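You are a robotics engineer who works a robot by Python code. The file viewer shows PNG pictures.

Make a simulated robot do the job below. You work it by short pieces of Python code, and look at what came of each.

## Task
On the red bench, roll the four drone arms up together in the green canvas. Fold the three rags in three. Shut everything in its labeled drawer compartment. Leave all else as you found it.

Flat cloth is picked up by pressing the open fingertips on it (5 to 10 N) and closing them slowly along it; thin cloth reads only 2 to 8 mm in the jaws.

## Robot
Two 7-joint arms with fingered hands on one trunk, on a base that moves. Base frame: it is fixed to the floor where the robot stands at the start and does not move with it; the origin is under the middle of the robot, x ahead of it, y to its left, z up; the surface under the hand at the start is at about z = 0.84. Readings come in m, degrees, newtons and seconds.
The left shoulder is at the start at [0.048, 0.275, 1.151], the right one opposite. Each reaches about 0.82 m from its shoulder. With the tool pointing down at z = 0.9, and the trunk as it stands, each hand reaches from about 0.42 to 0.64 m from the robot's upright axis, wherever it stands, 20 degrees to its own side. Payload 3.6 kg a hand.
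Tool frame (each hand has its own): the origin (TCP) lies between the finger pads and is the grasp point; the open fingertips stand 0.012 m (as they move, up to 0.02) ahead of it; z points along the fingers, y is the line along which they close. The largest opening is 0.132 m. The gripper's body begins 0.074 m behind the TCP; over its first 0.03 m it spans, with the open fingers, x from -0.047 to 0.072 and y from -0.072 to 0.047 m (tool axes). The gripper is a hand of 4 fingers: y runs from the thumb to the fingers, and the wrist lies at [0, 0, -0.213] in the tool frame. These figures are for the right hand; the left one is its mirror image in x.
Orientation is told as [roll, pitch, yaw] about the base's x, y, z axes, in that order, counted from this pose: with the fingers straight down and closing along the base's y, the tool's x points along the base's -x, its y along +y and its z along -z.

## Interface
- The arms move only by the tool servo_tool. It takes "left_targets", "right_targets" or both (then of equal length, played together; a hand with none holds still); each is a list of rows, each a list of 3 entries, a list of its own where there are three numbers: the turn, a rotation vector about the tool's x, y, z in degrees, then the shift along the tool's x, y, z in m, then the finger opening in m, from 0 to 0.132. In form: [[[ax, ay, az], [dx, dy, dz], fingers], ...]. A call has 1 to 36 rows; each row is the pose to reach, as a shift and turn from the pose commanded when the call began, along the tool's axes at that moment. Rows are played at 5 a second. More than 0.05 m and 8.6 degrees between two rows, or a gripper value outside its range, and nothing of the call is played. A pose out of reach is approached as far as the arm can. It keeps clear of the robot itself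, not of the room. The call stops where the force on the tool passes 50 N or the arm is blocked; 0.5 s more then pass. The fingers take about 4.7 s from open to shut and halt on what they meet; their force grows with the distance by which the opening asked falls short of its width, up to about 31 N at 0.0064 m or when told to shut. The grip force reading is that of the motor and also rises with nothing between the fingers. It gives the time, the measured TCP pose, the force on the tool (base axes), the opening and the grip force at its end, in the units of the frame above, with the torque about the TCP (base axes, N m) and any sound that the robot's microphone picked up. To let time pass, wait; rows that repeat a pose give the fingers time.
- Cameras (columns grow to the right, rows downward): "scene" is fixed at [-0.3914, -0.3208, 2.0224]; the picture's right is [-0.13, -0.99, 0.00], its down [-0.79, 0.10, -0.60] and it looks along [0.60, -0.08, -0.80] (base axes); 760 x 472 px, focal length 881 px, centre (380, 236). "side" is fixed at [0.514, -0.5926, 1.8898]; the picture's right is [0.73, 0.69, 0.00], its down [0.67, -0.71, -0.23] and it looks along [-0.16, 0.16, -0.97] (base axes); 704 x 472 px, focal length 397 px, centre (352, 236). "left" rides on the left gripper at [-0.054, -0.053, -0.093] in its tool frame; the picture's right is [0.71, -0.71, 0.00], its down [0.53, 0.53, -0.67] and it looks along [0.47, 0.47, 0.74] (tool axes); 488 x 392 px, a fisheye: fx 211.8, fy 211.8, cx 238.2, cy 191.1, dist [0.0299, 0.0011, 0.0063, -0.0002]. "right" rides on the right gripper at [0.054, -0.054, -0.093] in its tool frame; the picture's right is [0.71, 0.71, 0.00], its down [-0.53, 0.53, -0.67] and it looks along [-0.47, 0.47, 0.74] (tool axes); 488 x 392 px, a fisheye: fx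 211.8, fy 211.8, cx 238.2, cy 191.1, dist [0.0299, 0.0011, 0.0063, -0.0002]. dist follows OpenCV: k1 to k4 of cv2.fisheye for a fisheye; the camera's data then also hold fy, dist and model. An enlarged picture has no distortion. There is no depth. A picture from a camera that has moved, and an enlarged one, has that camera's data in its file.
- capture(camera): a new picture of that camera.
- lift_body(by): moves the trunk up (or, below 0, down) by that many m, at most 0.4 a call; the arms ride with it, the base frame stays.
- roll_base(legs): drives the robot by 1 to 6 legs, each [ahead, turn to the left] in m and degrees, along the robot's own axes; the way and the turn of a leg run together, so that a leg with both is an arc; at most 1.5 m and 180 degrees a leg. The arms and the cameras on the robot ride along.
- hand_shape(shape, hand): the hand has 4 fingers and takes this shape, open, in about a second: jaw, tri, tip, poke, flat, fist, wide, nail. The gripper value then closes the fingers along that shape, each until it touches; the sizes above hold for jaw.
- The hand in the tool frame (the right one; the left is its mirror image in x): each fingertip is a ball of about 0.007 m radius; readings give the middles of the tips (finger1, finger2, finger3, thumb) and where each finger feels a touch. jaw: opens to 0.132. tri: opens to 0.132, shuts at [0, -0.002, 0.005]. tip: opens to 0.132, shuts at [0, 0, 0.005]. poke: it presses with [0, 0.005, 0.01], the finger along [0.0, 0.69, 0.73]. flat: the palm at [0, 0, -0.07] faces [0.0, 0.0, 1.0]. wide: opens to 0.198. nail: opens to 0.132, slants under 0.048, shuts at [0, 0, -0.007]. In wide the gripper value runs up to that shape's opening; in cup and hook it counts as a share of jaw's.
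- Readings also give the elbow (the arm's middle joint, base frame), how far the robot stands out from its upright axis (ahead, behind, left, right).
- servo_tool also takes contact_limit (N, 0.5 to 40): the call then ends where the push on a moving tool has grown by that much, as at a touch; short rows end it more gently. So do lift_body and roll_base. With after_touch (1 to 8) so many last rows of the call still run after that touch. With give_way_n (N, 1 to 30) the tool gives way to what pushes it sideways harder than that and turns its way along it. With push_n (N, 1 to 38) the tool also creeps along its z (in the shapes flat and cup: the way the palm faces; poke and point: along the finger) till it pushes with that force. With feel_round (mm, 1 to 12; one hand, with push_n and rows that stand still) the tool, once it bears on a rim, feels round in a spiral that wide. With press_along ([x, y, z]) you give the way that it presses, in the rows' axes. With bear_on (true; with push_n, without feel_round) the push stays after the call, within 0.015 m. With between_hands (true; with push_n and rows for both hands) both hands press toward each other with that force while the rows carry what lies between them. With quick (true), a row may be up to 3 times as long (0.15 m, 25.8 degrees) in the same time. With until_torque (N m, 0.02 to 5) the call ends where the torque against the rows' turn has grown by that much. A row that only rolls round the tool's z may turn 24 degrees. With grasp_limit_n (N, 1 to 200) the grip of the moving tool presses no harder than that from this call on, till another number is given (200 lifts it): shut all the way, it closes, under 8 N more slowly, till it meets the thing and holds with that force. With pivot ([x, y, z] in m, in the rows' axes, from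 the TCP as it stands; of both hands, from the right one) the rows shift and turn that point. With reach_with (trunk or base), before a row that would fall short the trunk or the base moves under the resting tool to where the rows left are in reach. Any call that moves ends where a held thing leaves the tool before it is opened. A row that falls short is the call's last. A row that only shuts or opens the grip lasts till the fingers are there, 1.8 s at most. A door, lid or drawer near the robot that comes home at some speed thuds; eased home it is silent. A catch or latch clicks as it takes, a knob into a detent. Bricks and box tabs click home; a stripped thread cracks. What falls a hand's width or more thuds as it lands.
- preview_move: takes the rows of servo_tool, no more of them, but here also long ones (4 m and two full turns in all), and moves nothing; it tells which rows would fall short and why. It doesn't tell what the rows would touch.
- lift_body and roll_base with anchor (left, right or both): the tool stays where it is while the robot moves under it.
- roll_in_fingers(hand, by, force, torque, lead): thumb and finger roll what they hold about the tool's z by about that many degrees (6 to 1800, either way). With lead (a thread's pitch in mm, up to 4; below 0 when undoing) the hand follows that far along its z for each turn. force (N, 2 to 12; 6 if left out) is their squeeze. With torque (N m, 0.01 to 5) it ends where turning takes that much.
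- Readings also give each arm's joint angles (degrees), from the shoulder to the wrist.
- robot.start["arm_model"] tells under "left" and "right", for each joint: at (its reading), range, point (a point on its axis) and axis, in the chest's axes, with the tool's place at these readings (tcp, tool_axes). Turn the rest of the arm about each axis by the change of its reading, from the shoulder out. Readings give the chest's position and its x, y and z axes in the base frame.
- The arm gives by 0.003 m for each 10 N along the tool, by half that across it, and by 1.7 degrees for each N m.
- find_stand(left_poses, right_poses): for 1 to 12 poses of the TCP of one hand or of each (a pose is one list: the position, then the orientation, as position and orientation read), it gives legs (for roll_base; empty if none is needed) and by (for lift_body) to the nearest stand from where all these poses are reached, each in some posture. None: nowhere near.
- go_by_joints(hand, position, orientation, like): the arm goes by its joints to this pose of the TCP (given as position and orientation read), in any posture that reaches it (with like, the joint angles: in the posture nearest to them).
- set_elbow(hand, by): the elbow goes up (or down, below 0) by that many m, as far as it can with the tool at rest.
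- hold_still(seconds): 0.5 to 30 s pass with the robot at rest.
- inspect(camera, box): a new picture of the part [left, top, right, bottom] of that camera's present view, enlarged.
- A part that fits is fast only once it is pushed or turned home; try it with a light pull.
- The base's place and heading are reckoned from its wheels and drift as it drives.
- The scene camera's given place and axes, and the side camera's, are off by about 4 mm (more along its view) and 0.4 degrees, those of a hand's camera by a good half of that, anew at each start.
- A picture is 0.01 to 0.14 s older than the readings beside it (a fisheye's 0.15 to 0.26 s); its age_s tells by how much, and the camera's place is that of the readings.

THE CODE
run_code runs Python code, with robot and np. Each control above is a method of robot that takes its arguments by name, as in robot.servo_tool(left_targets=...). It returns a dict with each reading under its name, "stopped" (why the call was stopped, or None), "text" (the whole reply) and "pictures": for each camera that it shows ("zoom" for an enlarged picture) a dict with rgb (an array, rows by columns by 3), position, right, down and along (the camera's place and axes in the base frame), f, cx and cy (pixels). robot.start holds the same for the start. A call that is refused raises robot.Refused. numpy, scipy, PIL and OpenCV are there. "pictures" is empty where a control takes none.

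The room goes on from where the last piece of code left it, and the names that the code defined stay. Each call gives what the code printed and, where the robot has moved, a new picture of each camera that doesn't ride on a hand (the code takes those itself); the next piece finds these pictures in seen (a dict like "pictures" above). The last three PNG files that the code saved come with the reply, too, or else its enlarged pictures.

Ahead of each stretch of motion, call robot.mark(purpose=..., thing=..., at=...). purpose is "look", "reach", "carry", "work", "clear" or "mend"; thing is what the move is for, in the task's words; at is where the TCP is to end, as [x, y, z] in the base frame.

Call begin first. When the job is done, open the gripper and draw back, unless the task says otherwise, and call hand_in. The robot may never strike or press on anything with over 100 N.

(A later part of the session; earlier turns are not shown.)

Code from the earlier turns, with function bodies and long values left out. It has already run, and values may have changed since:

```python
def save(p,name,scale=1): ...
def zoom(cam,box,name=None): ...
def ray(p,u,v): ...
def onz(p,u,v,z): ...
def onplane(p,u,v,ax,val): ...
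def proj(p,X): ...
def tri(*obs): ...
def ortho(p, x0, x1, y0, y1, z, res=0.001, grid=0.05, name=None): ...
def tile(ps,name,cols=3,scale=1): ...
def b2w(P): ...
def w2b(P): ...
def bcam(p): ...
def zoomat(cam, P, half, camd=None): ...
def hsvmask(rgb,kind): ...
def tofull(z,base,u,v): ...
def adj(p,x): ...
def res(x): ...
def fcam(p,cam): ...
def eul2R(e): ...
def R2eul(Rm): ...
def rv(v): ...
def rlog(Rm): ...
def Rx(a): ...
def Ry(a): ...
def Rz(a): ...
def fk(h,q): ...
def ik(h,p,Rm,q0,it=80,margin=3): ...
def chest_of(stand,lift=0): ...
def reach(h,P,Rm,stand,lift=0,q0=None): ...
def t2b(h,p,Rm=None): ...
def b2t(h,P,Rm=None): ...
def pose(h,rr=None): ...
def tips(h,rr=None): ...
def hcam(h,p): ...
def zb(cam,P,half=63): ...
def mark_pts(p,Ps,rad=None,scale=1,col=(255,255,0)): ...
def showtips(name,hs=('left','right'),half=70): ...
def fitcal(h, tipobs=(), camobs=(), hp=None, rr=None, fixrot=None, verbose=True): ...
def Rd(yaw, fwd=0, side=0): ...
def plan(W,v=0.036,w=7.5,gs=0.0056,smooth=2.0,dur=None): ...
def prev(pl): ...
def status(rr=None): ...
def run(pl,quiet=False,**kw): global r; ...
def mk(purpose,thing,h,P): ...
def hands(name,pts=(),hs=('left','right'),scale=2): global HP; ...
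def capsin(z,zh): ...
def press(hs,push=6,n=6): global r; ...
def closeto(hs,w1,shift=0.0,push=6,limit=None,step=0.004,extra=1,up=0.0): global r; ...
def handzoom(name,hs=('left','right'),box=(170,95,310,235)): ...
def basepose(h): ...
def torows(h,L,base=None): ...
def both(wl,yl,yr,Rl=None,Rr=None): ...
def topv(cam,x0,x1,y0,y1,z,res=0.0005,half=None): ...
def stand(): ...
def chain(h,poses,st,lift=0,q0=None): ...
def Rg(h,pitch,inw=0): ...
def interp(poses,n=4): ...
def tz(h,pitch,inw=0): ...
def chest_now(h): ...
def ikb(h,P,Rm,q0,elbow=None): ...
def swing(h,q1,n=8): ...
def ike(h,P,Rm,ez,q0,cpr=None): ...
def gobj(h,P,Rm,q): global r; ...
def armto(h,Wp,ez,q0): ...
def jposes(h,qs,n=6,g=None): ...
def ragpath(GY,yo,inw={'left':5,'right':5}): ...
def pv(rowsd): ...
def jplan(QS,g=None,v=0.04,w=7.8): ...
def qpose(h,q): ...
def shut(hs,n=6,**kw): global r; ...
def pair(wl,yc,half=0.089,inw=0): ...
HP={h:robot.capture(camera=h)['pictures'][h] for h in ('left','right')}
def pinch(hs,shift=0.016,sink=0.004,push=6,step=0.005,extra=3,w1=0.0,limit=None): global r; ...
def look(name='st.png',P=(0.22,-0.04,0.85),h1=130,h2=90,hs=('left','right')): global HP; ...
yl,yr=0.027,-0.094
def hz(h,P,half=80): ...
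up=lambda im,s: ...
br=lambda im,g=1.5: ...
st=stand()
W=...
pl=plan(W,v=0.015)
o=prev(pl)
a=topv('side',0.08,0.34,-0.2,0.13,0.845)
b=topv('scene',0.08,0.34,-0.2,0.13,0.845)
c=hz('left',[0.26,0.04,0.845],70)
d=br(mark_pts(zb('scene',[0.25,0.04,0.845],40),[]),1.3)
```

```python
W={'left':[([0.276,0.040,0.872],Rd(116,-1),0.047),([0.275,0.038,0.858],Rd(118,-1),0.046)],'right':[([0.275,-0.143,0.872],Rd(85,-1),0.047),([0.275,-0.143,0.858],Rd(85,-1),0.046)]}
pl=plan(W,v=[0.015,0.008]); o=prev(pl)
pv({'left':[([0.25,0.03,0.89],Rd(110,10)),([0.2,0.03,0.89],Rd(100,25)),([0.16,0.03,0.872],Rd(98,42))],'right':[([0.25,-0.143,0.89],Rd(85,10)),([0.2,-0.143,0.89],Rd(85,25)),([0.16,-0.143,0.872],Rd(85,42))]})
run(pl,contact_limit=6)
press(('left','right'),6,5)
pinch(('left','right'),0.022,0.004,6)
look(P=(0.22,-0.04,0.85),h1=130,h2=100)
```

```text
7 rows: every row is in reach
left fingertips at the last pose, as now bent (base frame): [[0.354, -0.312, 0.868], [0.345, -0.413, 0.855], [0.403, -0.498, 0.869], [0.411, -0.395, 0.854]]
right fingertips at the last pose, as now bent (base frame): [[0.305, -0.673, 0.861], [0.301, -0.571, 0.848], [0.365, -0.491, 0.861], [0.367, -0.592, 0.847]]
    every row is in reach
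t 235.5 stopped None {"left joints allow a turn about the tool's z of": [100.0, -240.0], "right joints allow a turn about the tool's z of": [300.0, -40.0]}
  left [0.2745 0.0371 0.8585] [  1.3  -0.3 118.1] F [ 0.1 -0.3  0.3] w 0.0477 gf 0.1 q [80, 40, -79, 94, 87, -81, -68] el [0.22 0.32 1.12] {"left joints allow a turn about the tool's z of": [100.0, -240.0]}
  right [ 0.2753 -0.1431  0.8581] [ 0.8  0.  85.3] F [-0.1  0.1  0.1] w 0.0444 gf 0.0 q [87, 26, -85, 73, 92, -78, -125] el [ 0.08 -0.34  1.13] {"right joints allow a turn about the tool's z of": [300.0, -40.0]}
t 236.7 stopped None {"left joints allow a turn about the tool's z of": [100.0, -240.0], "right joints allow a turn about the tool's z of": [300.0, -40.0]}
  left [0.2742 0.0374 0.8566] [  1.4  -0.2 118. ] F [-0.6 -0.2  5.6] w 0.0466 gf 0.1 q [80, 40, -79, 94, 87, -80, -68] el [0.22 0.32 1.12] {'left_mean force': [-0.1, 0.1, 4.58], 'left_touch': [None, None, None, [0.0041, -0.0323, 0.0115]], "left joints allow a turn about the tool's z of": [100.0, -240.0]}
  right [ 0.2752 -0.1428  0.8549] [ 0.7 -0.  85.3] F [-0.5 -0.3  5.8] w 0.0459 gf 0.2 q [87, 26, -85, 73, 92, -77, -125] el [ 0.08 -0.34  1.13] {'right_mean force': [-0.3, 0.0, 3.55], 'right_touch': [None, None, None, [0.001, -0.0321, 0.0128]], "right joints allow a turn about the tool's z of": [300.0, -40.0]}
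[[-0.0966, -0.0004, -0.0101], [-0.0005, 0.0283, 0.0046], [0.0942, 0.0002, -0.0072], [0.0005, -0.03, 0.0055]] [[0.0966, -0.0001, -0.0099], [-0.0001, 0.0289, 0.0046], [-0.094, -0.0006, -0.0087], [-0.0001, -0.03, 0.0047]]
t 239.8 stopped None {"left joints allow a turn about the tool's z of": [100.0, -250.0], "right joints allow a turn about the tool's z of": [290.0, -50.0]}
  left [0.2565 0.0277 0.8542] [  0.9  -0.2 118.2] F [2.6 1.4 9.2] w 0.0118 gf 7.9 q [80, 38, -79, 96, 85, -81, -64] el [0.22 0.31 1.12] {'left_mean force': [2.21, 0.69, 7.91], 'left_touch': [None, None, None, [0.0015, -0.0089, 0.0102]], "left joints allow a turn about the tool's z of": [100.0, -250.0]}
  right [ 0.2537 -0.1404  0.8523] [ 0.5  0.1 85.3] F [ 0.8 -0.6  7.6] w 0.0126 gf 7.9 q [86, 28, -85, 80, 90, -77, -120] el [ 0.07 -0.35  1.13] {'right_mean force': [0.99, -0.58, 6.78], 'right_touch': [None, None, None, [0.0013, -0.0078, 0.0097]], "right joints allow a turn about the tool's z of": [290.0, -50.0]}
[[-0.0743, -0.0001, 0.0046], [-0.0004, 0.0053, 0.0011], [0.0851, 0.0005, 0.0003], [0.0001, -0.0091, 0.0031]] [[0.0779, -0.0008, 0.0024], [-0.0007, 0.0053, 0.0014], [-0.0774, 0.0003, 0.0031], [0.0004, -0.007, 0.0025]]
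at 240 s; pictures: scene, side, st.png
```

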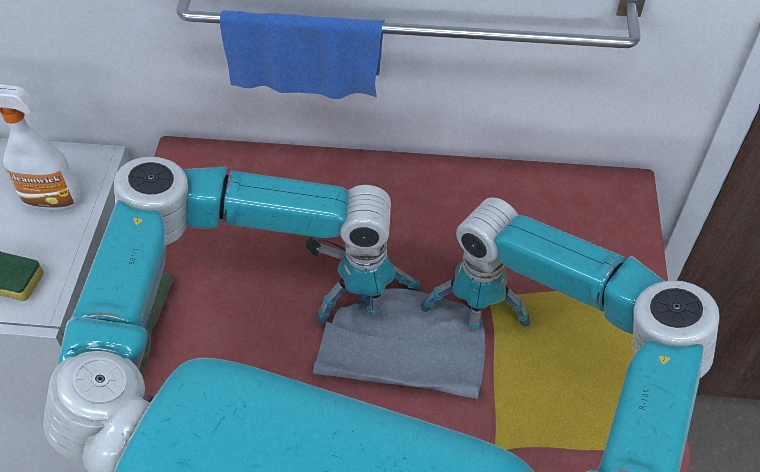

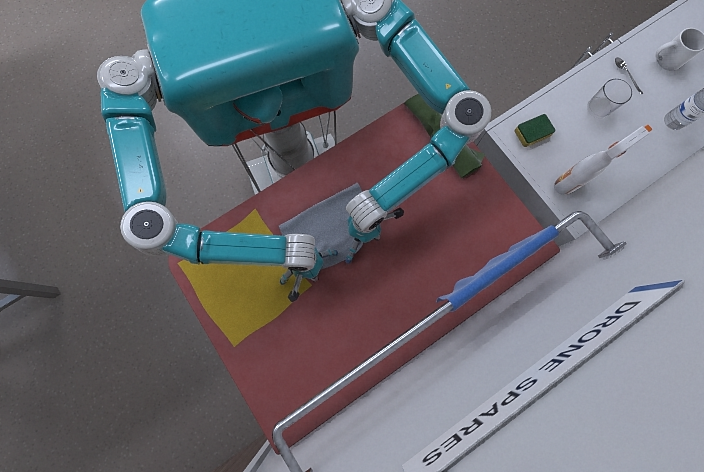

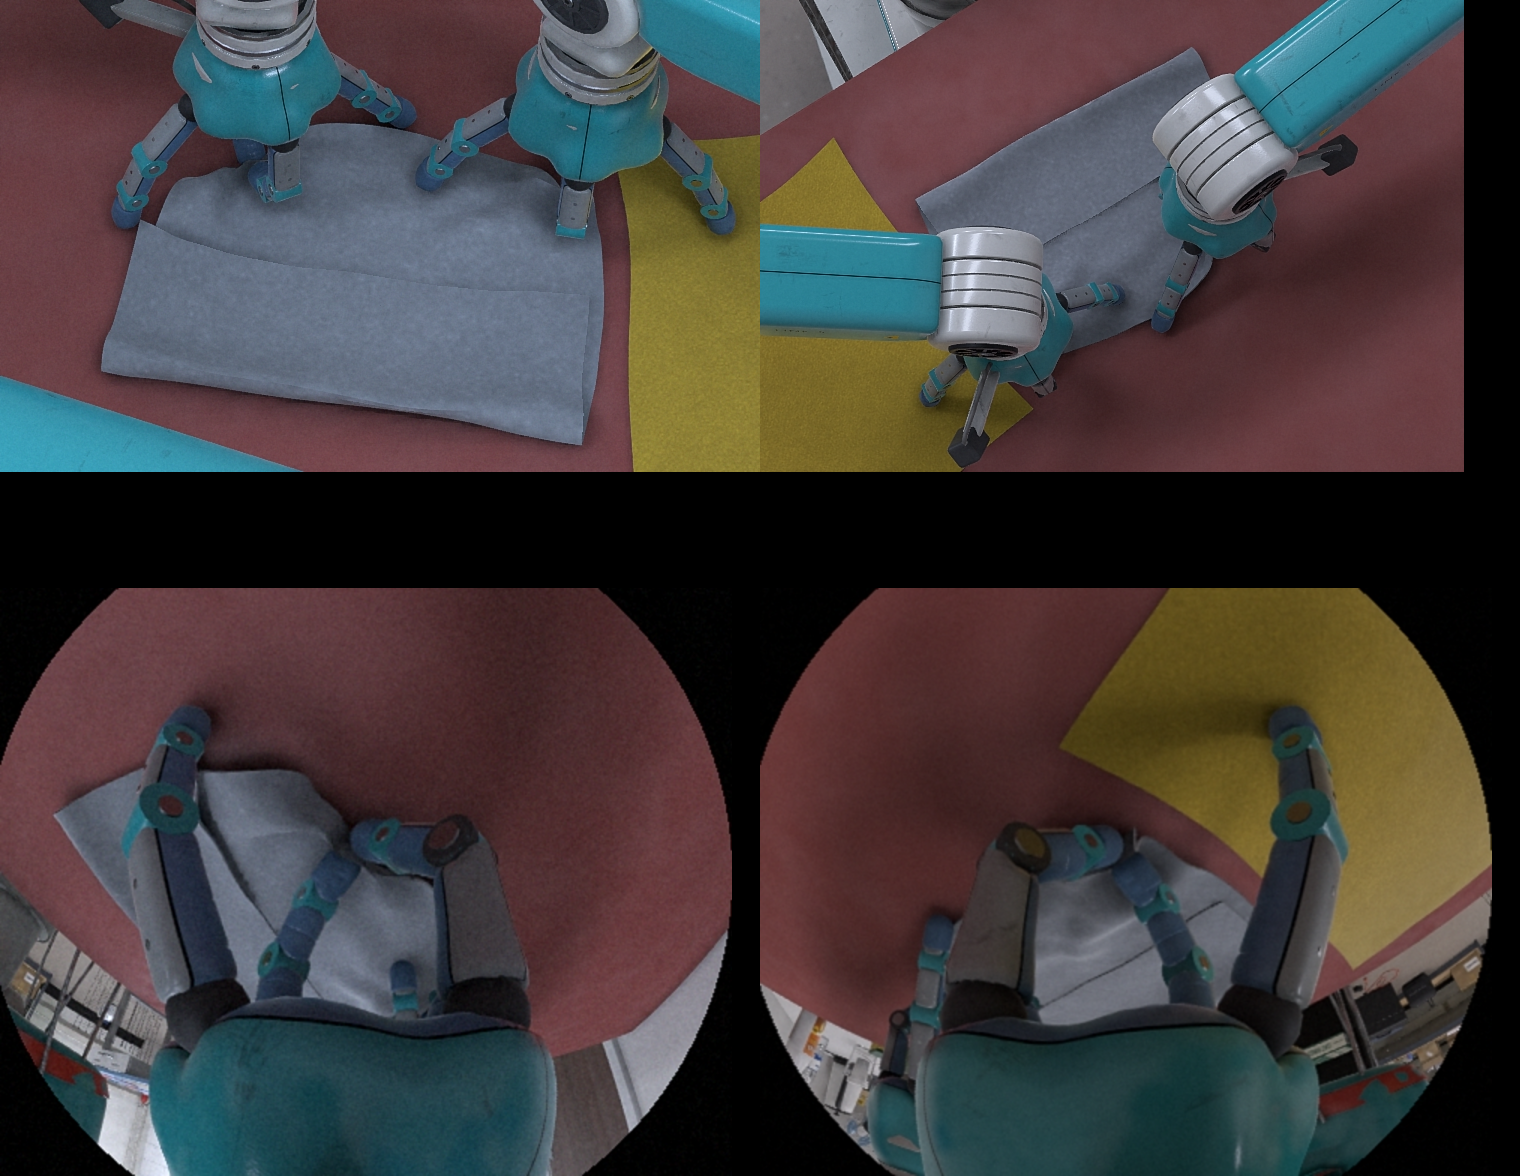

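```python
def tipzoom(name='st.png',hs=('left','right'),half=45,extra=[]):
    global HP
    HP={h:robot.capture(camera=h)['pictures'][h] for h in hs}
    ims=[br(up(hz(h,pose(h)[0]+pose(h)[1][:,2]*0.004,half),1.5),1.7) for h in hs]
    tile(ims+extra,name,2)
tipzoom(extra=[br(mark_pts(zb('scene',pose(h)[0],35),[]),1.5) for h in ('left','right')])
```

```text
at 240 s; pictures: st.png
```

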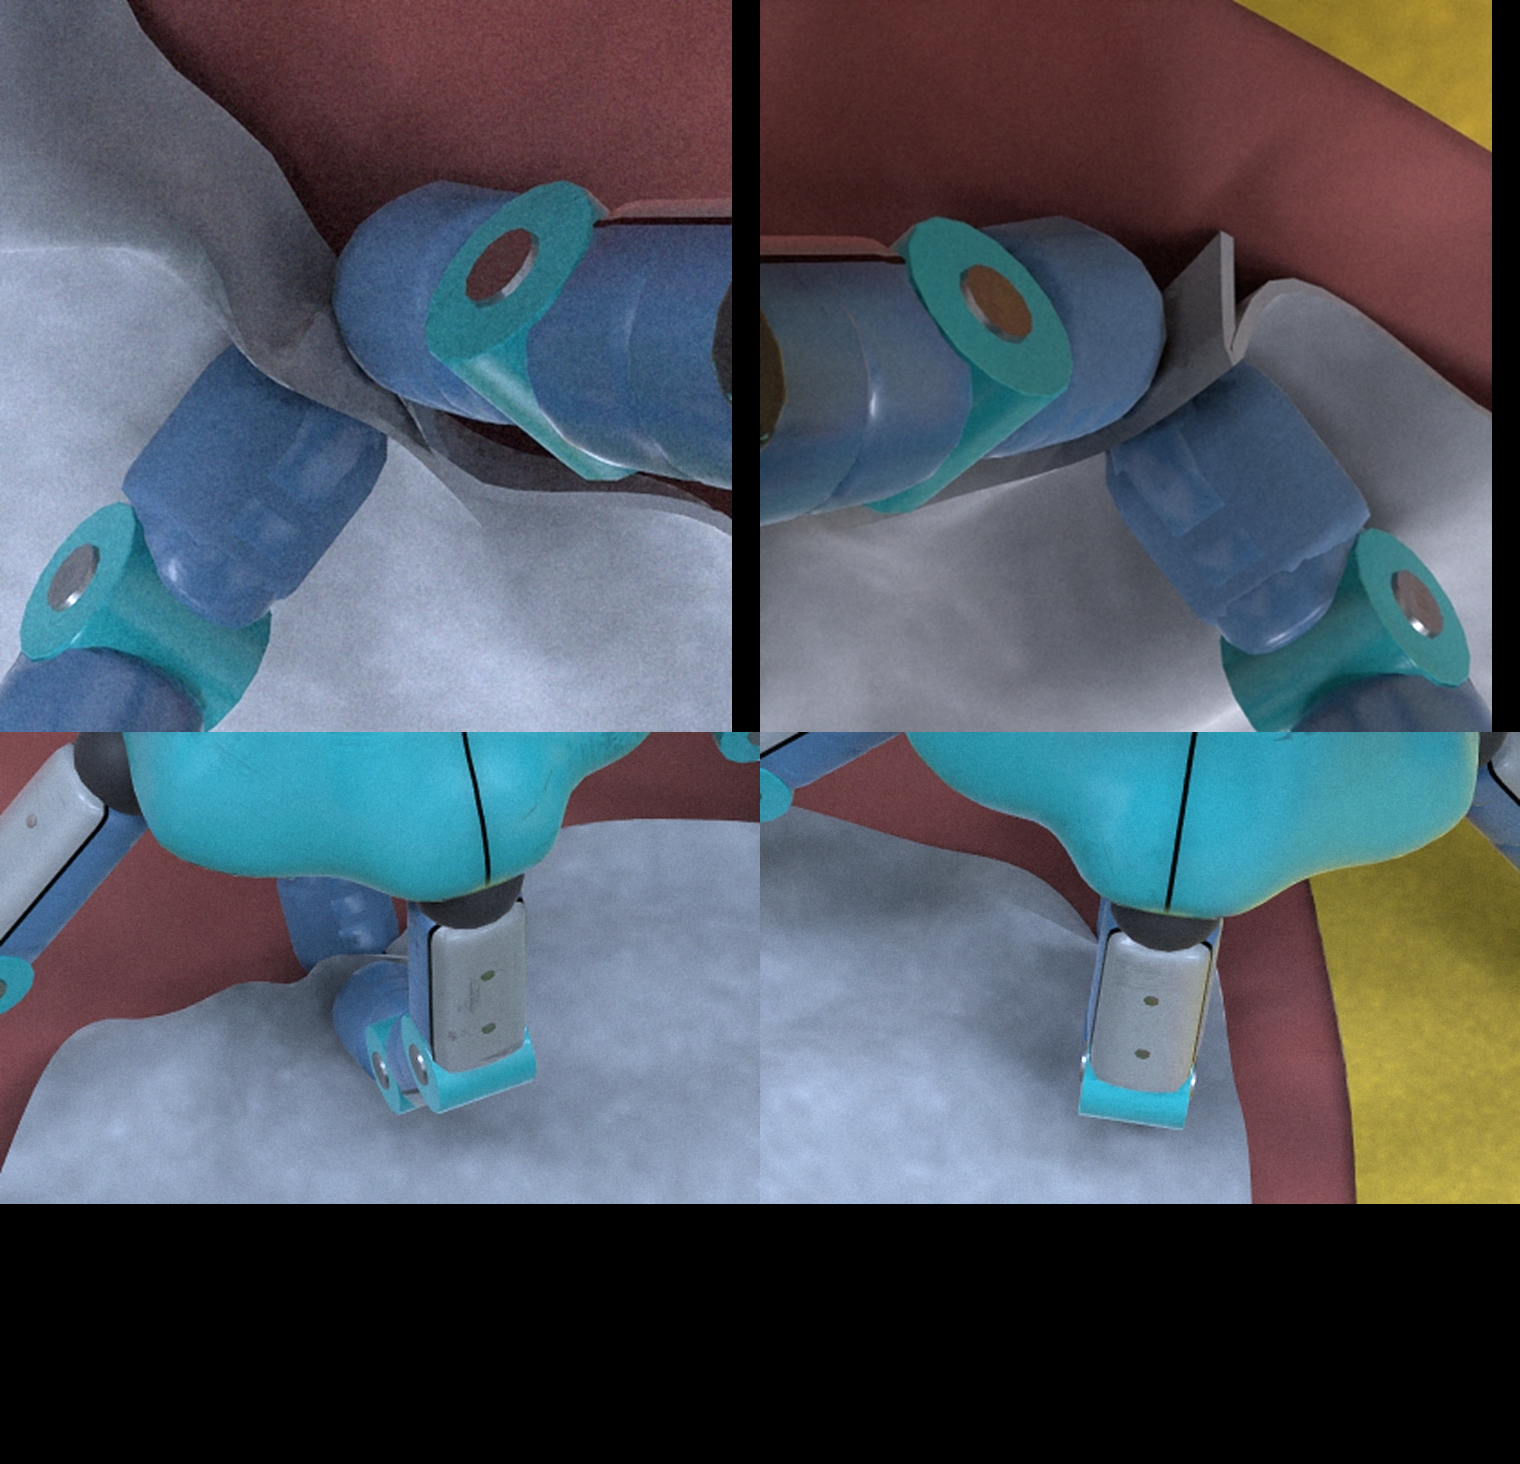

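```python
W={'left':[([0.253,0.028,0.872],Rd(116,3)),([0.232,0.030,0.892],Rd(110,12)),([0.198,0.033,0.892],Rd(104,28)),([0.167,0.035,0.875],Rd(99,42))],
   'right':[([0.249,-0.140,0.872],Rd(85,3)),([0.222,-0.139,0.897],Rd(85,12)),([0.181,-0.138,0.896],Rd(85,28)),([0.146,-0.137,0.875],Rd(85,42))]}
pl=plan(W,v=0.012,w=5); o=prev(pl)
mk('work','grey rag','left',[0.167,0.035,0.875])
run(pl)
a=topv('side',0.04,0.28,-0.2,0.13,0.85); b=topv('scene',0.04,0.28,-0.2,0.13,0.85)
tipzoom(half=110,extra=[br(a),br(b,1.3)])
```

```text
14 rows: every row is in reach
left fingertips at the last pose, as now bent (base frame): [[0.283, -0.308, 0.865], [0.269, -0.382, 0.871], [0.262, -0.466, 0.884], [0.28, -0.383, 0.879]]
right fingertips at the last pose, as now bent (base frame): [[0.189, -0.622, 0.862], [0.206, -0.546, 0.864], [0.234, -0.474, 0.87], [0.217, -0.549, 0.871]]
t 243.3 stopped None {"left joints allow a turn about the tool's z of": [140.0, -210.0], "right joints allow a turn about the tool's z of": [270.0, -150.0]}
  left [0.1658 0.0346 0.8753] [-41.3   5.9  96.9] F [-1.  -0.9 -1.6] w 0.01 gf 8.2 q [93, 24, -100, 131, 49, -102, -27] el [0.21 0.22 1.15] {"left joints allow a turn about the tool's z of": [140.0, -210.0]}
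  right [ 0.1456 -0.1371  0.8751] [-41.7  -3.4  86.4] F [-0.4  0.4 -0.5] w 0.0078 gf 8.5 q [83, 38, -97, 137, 28, -87, -64] el [ 0.04 -0.41  1.13] {"right joints allow a turn about the tool's z of": [270.0, -150.0]}
at 248 s; pictures: scene, side, st.png
```

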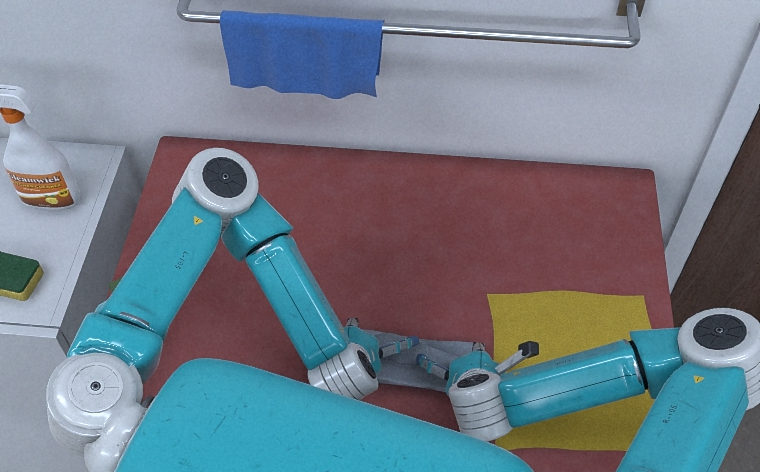

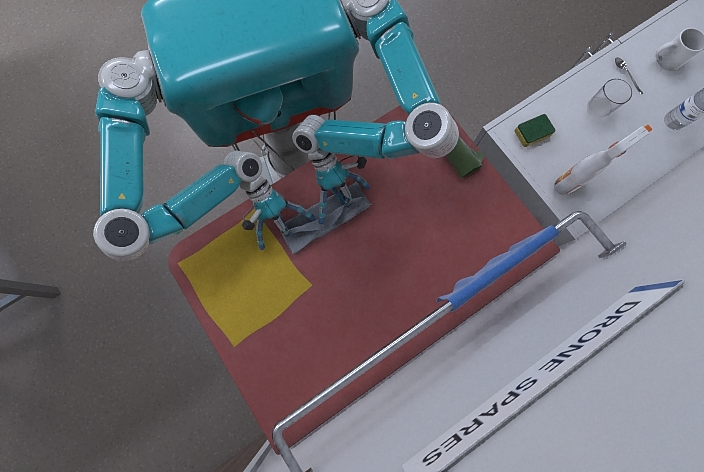

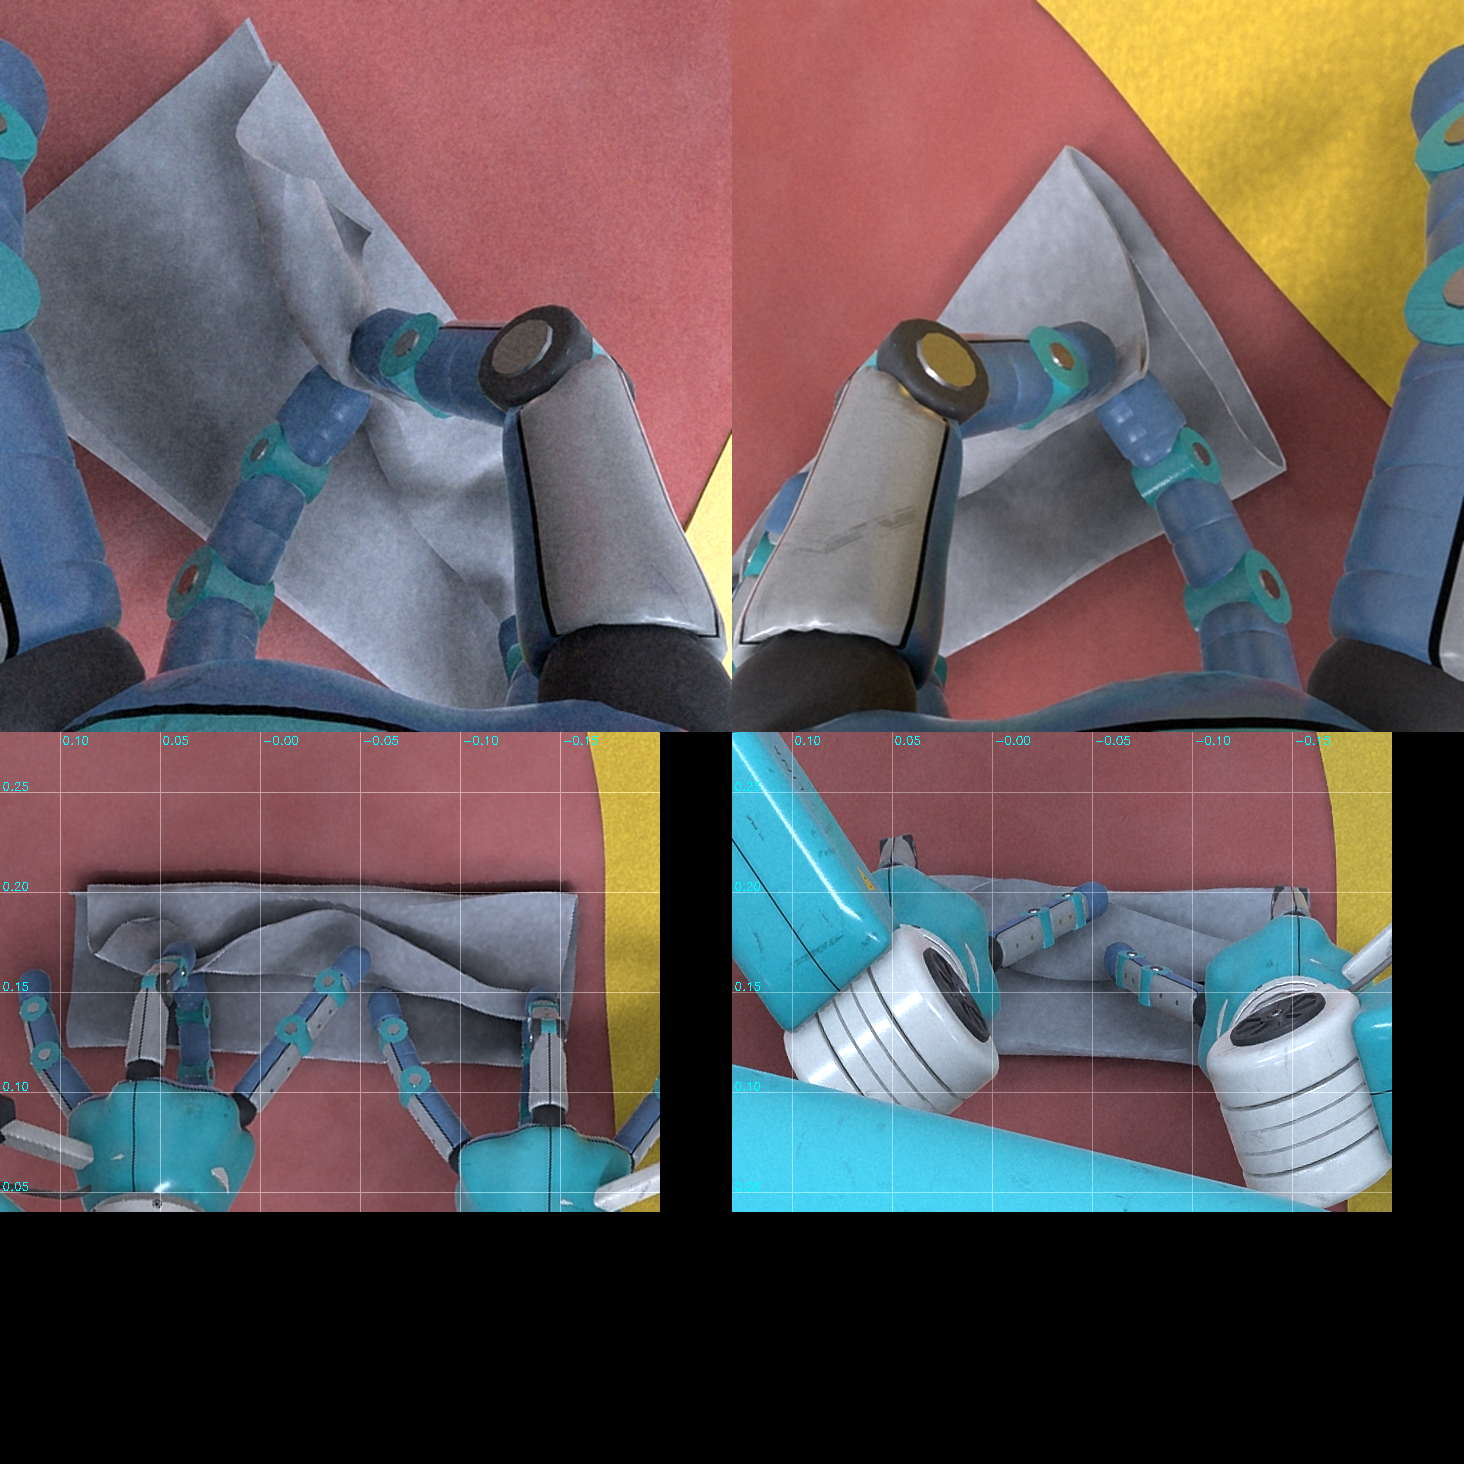

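```python
W={'left':[([0.162,0.050,0.876],Rd(95,46))],'right':[([0.141,-0.140,0.873],Rd(87,45))]}
pl=plan(W,v=0.005,w=3); o=prev(pl)
run(pl)
def look2(x0=0.04,x1=0.28,y0=-0.2,y1=0.13,half=110,hs=('left','right')):
    a=topv('side',x0,x1,y0,y1,0.85); b=topv('scene',x0,x1,y0,y1,0.85)
    tipzoom(half=half,hs=hs,extra=[br(a),br(b,1.3)])
look2()
```

```text
6 rows: every row is in reach
left fingertips at the last pose, as now bent (base frame): [[0.287, -0.293, 0.869], [0.27, -0.366, 0.871], [0.257, -0.45, 0.881], [0.281, -0.368, 0.88]]
right fingertips at the last pose, as now bent (base frame): [[0.187, -0.623, 0.861], [0.203, -0.548, 0.86], [0.228, -0.476, 0.866], [0.211, -0.551, 0.868]]
t 249.4 stopped None {"left joints allow a turn about the tool's z of": [90.0, -210.0], "right joints allow a turn about the tool's z of": [270.0, -140.0]}
  left [0.1623 0.0496 0.8754] [-46.1   3.4  93.4] F [-1.  -3.6 -1.5] w 0.01 gf 7.6 q [100, 21, -108, 134, 49, -100, -21] el [0.2  0.19 1.18] {"left joints allow a turn about the tool's z of": [90.0, -210.0]}
  right [ 0.1409 -0.1397  0.872 ] [-44.5  -2.1  87.7] F [0.3 3.5 0. ] w 0.0078 gf 8.3 q [82, 38, -100, 138, 23, -90, -63] el [ 0.05 -0.41  1.12] {"right joints allow a turn about the tool's z of": [270.0, -140.0]}
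at 249 s; pictures: scene, side, st.png
```

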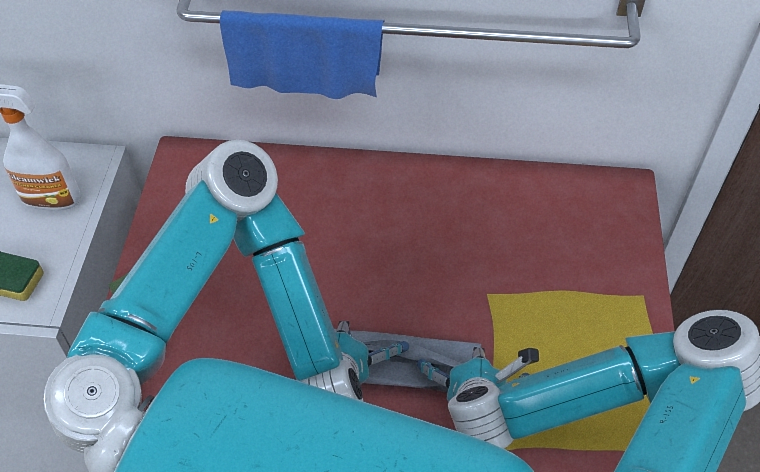

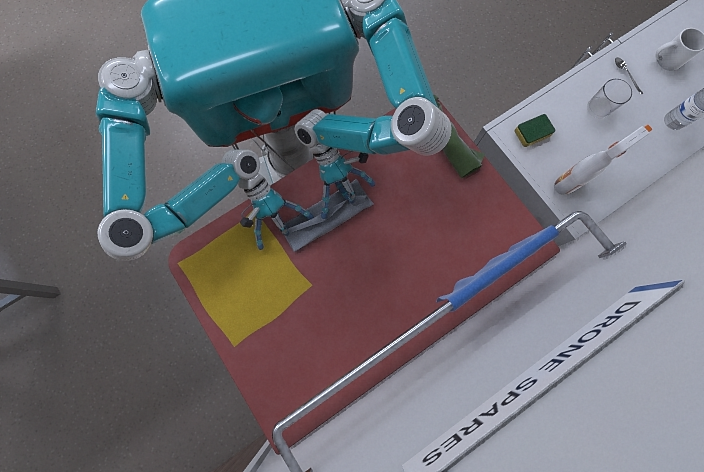

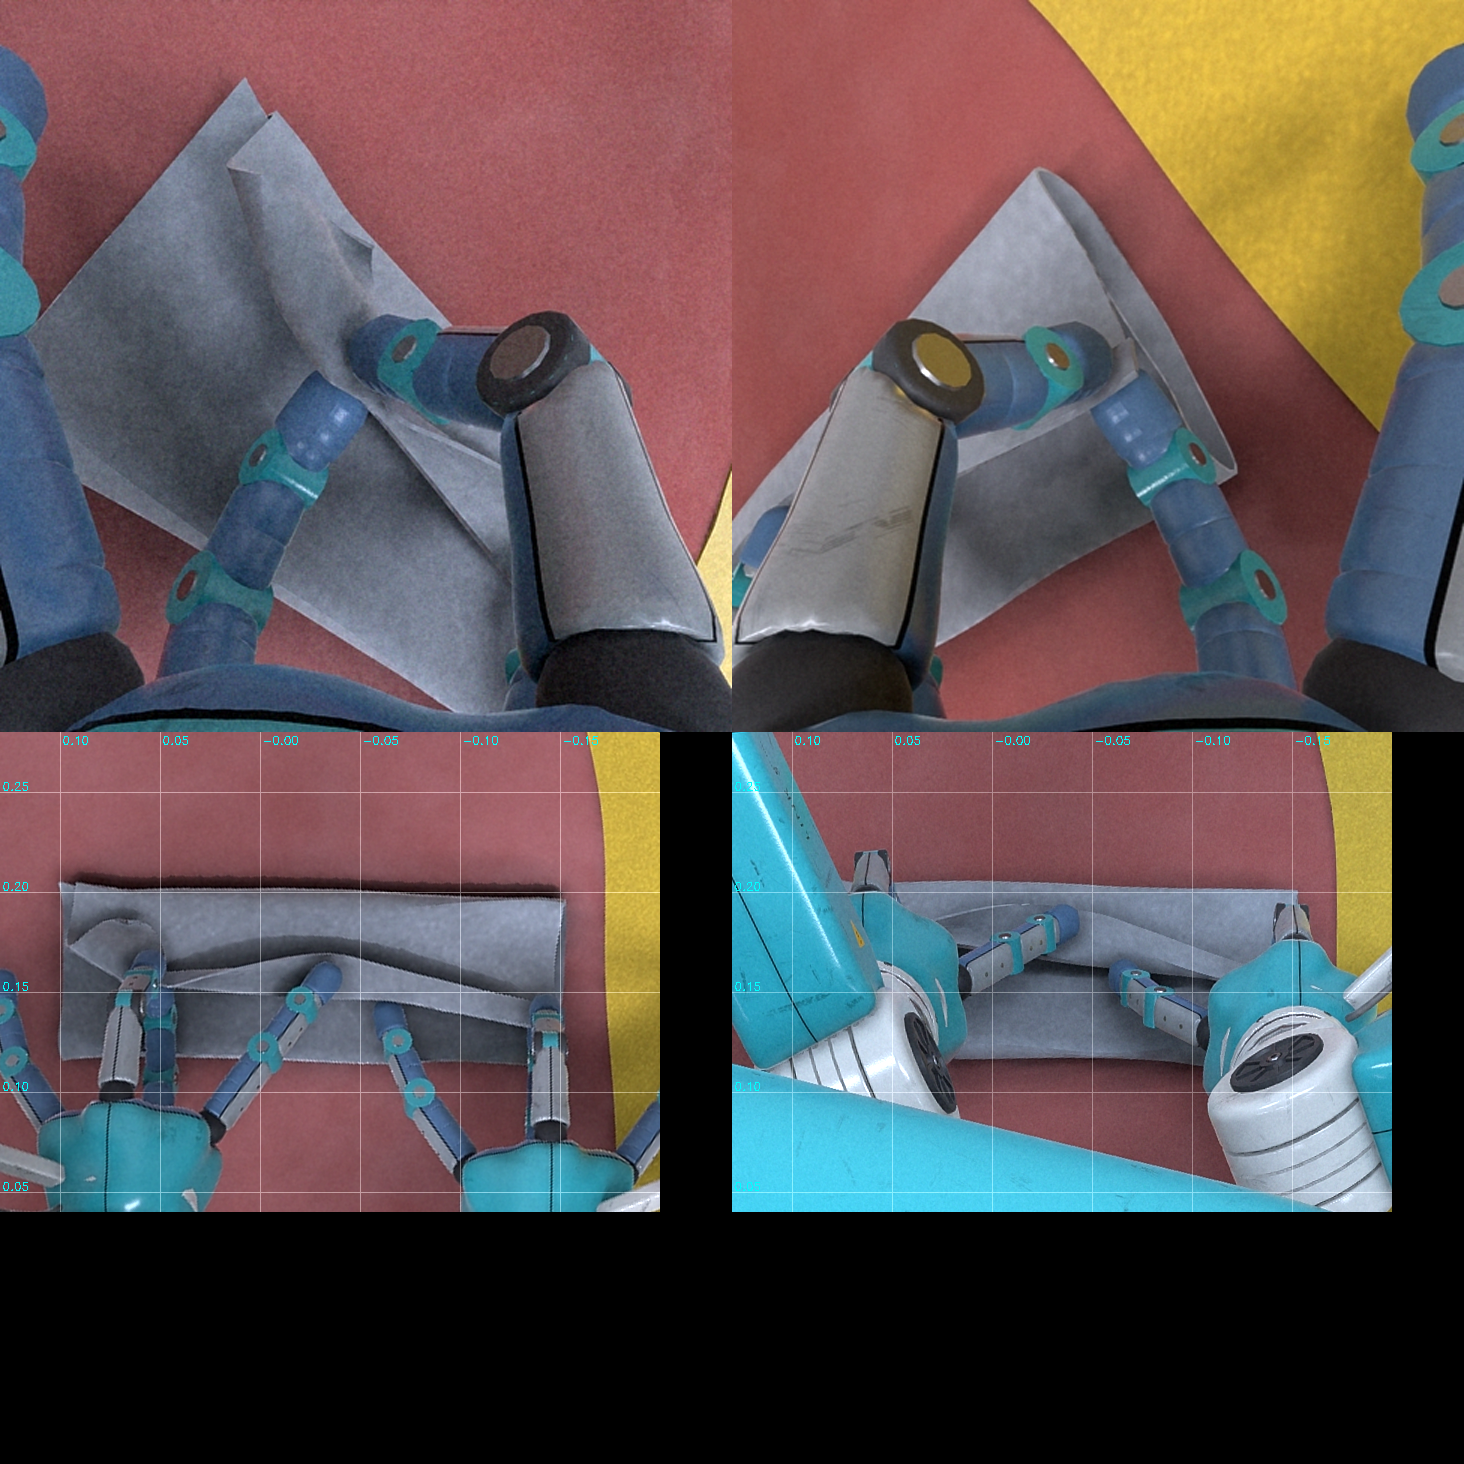

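```python
W={'left':[([0.158,0.045,0.874],Rd(95,46),0.004),([0.150,0.047,0.878],Rd(95,42),0.028),([0.130,0.055,0.895],Rd(95,30),0.03),([0.13,0.06,0.93],Rd(95,20),0.04)],
   'right':[([0.139,-0.140,0.871],Rd(87,45),0.004),([0.135,-0.141,0.876],Rd(87,42),0.028),([0.115,-0.145,0.893],Rd(87,30),0.03),([0.115,-0.15,0.93],Rd(87,20),0.04)]}
pl=plan(W,v=[0.004,0.004,0.01,0.015],w=4,smooth=1.5); o=prev(pl)
if 'every row is in reach' in o['text']:
    mk('clear','grey rag','left',[0.13,0.06,0.93]); run(pl)
    look2(half=150)
```

```text
13 rows: every row is in reach
left fingertips at the last pose, as now bent (base frame): [[0.255, -0.275, 0.925], [0.239, -0.348, 0.927], [0.23, -0.432, 0.934], [0.252, -0.35, 0.93]]
right fingertips at the last pose, as now bent (base frame): [[0.157, -0.626, 0.919], [0.172, -0.551, 0.919], [0.199, -0.48, 0.922], [0.183, -0.555, 0.923]]
t 253.0 stopped None {"left joints allow a turn about the tool's z of": [130.0, -220.0], "right joints allow a turn about the tool's z of": [270.0, -100.0]}
  left [0.1296 0.0608 0.9302] [-19.9   2.1  94.5] F [-0.2 -0.8 -0.6] w 0.0385 gf 0.1 q [105, 40, -92, 138, 77, -81, -40] el [0.21 0.28 1.24] {"left joints allow a turn about the tool's z of": [130.0, -220.0]}
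  right [ 0.1152 -0.1513  0.9296] [-20.5  -1.   87.4] F [-0.2  0.5  0. ] w 0.0403 gf 0.1 q [93, 48, -85, 136, 68, -79, -80] el [ 0.03 -0.43  1.2 ] {"right joints allow a turn about the tool's z of": [270.0, -100.0]}
at 253 s; pictures: scene, side, st.png
```

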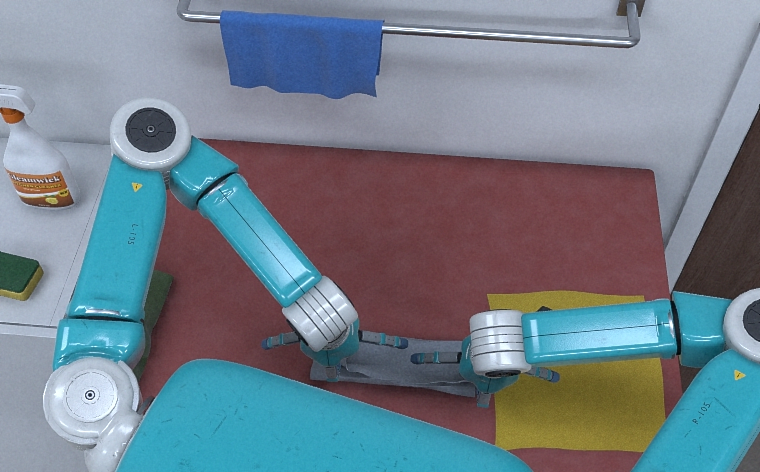

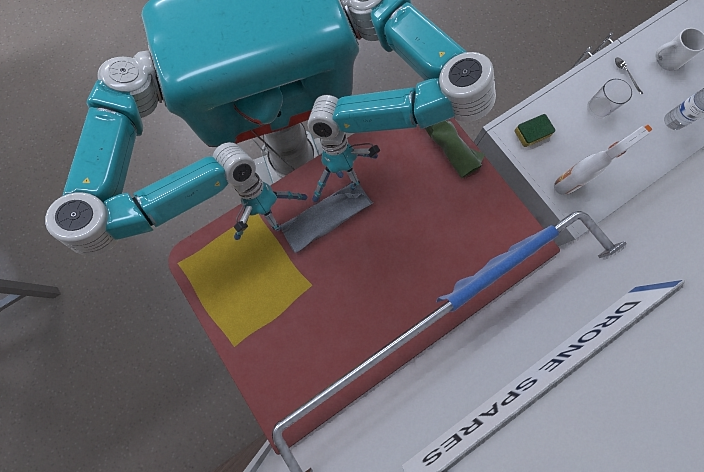

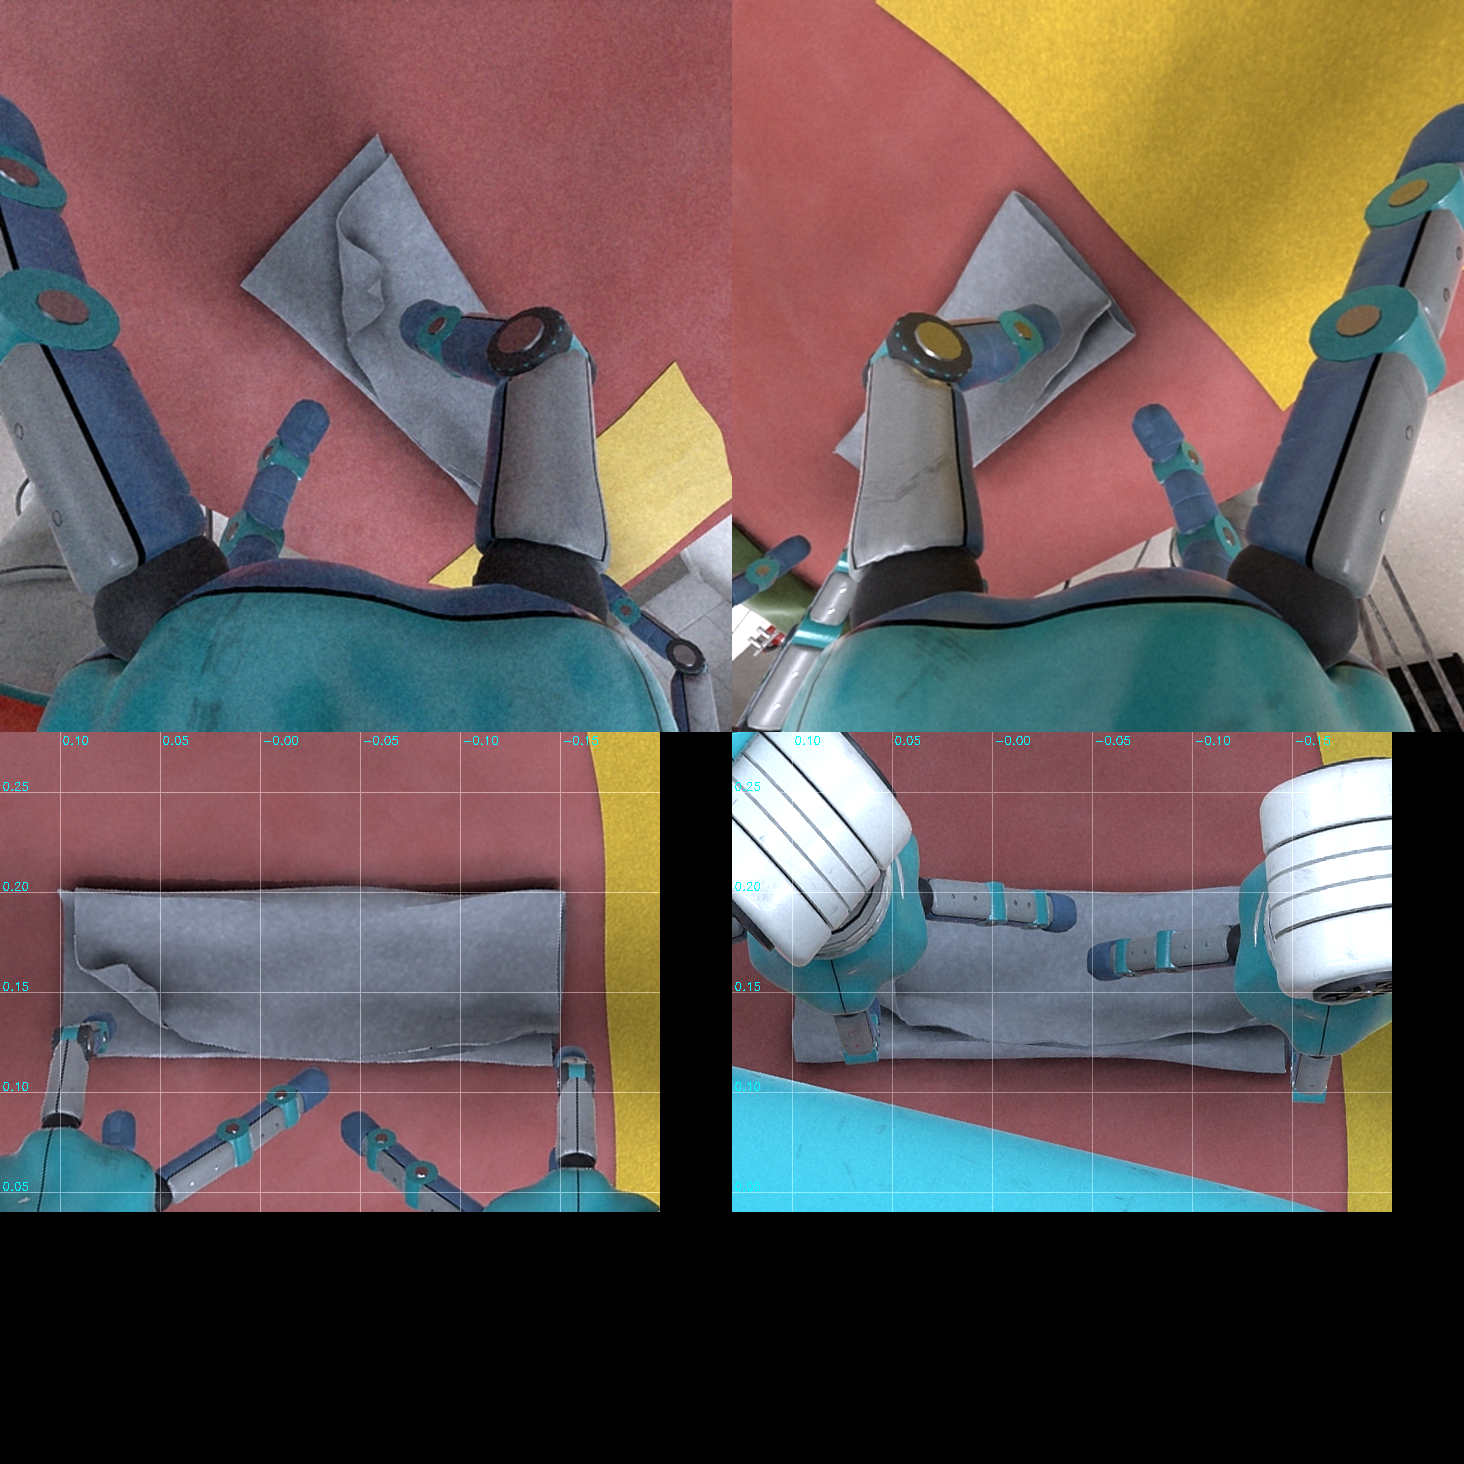

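```python
c=br(up(hz('left',[0.15,0.07,0.852],35),1.5),1.8)
tile([c,br(mark_pts(zb('side',[0.15,0.07,0.852],22),[]),1.8),br(mark_pts(zb('scene',[0.15,0.07,0.852],35),[]),1.5)],'st.png',2)
```

```text
at 253 s; pictures: st.png
```

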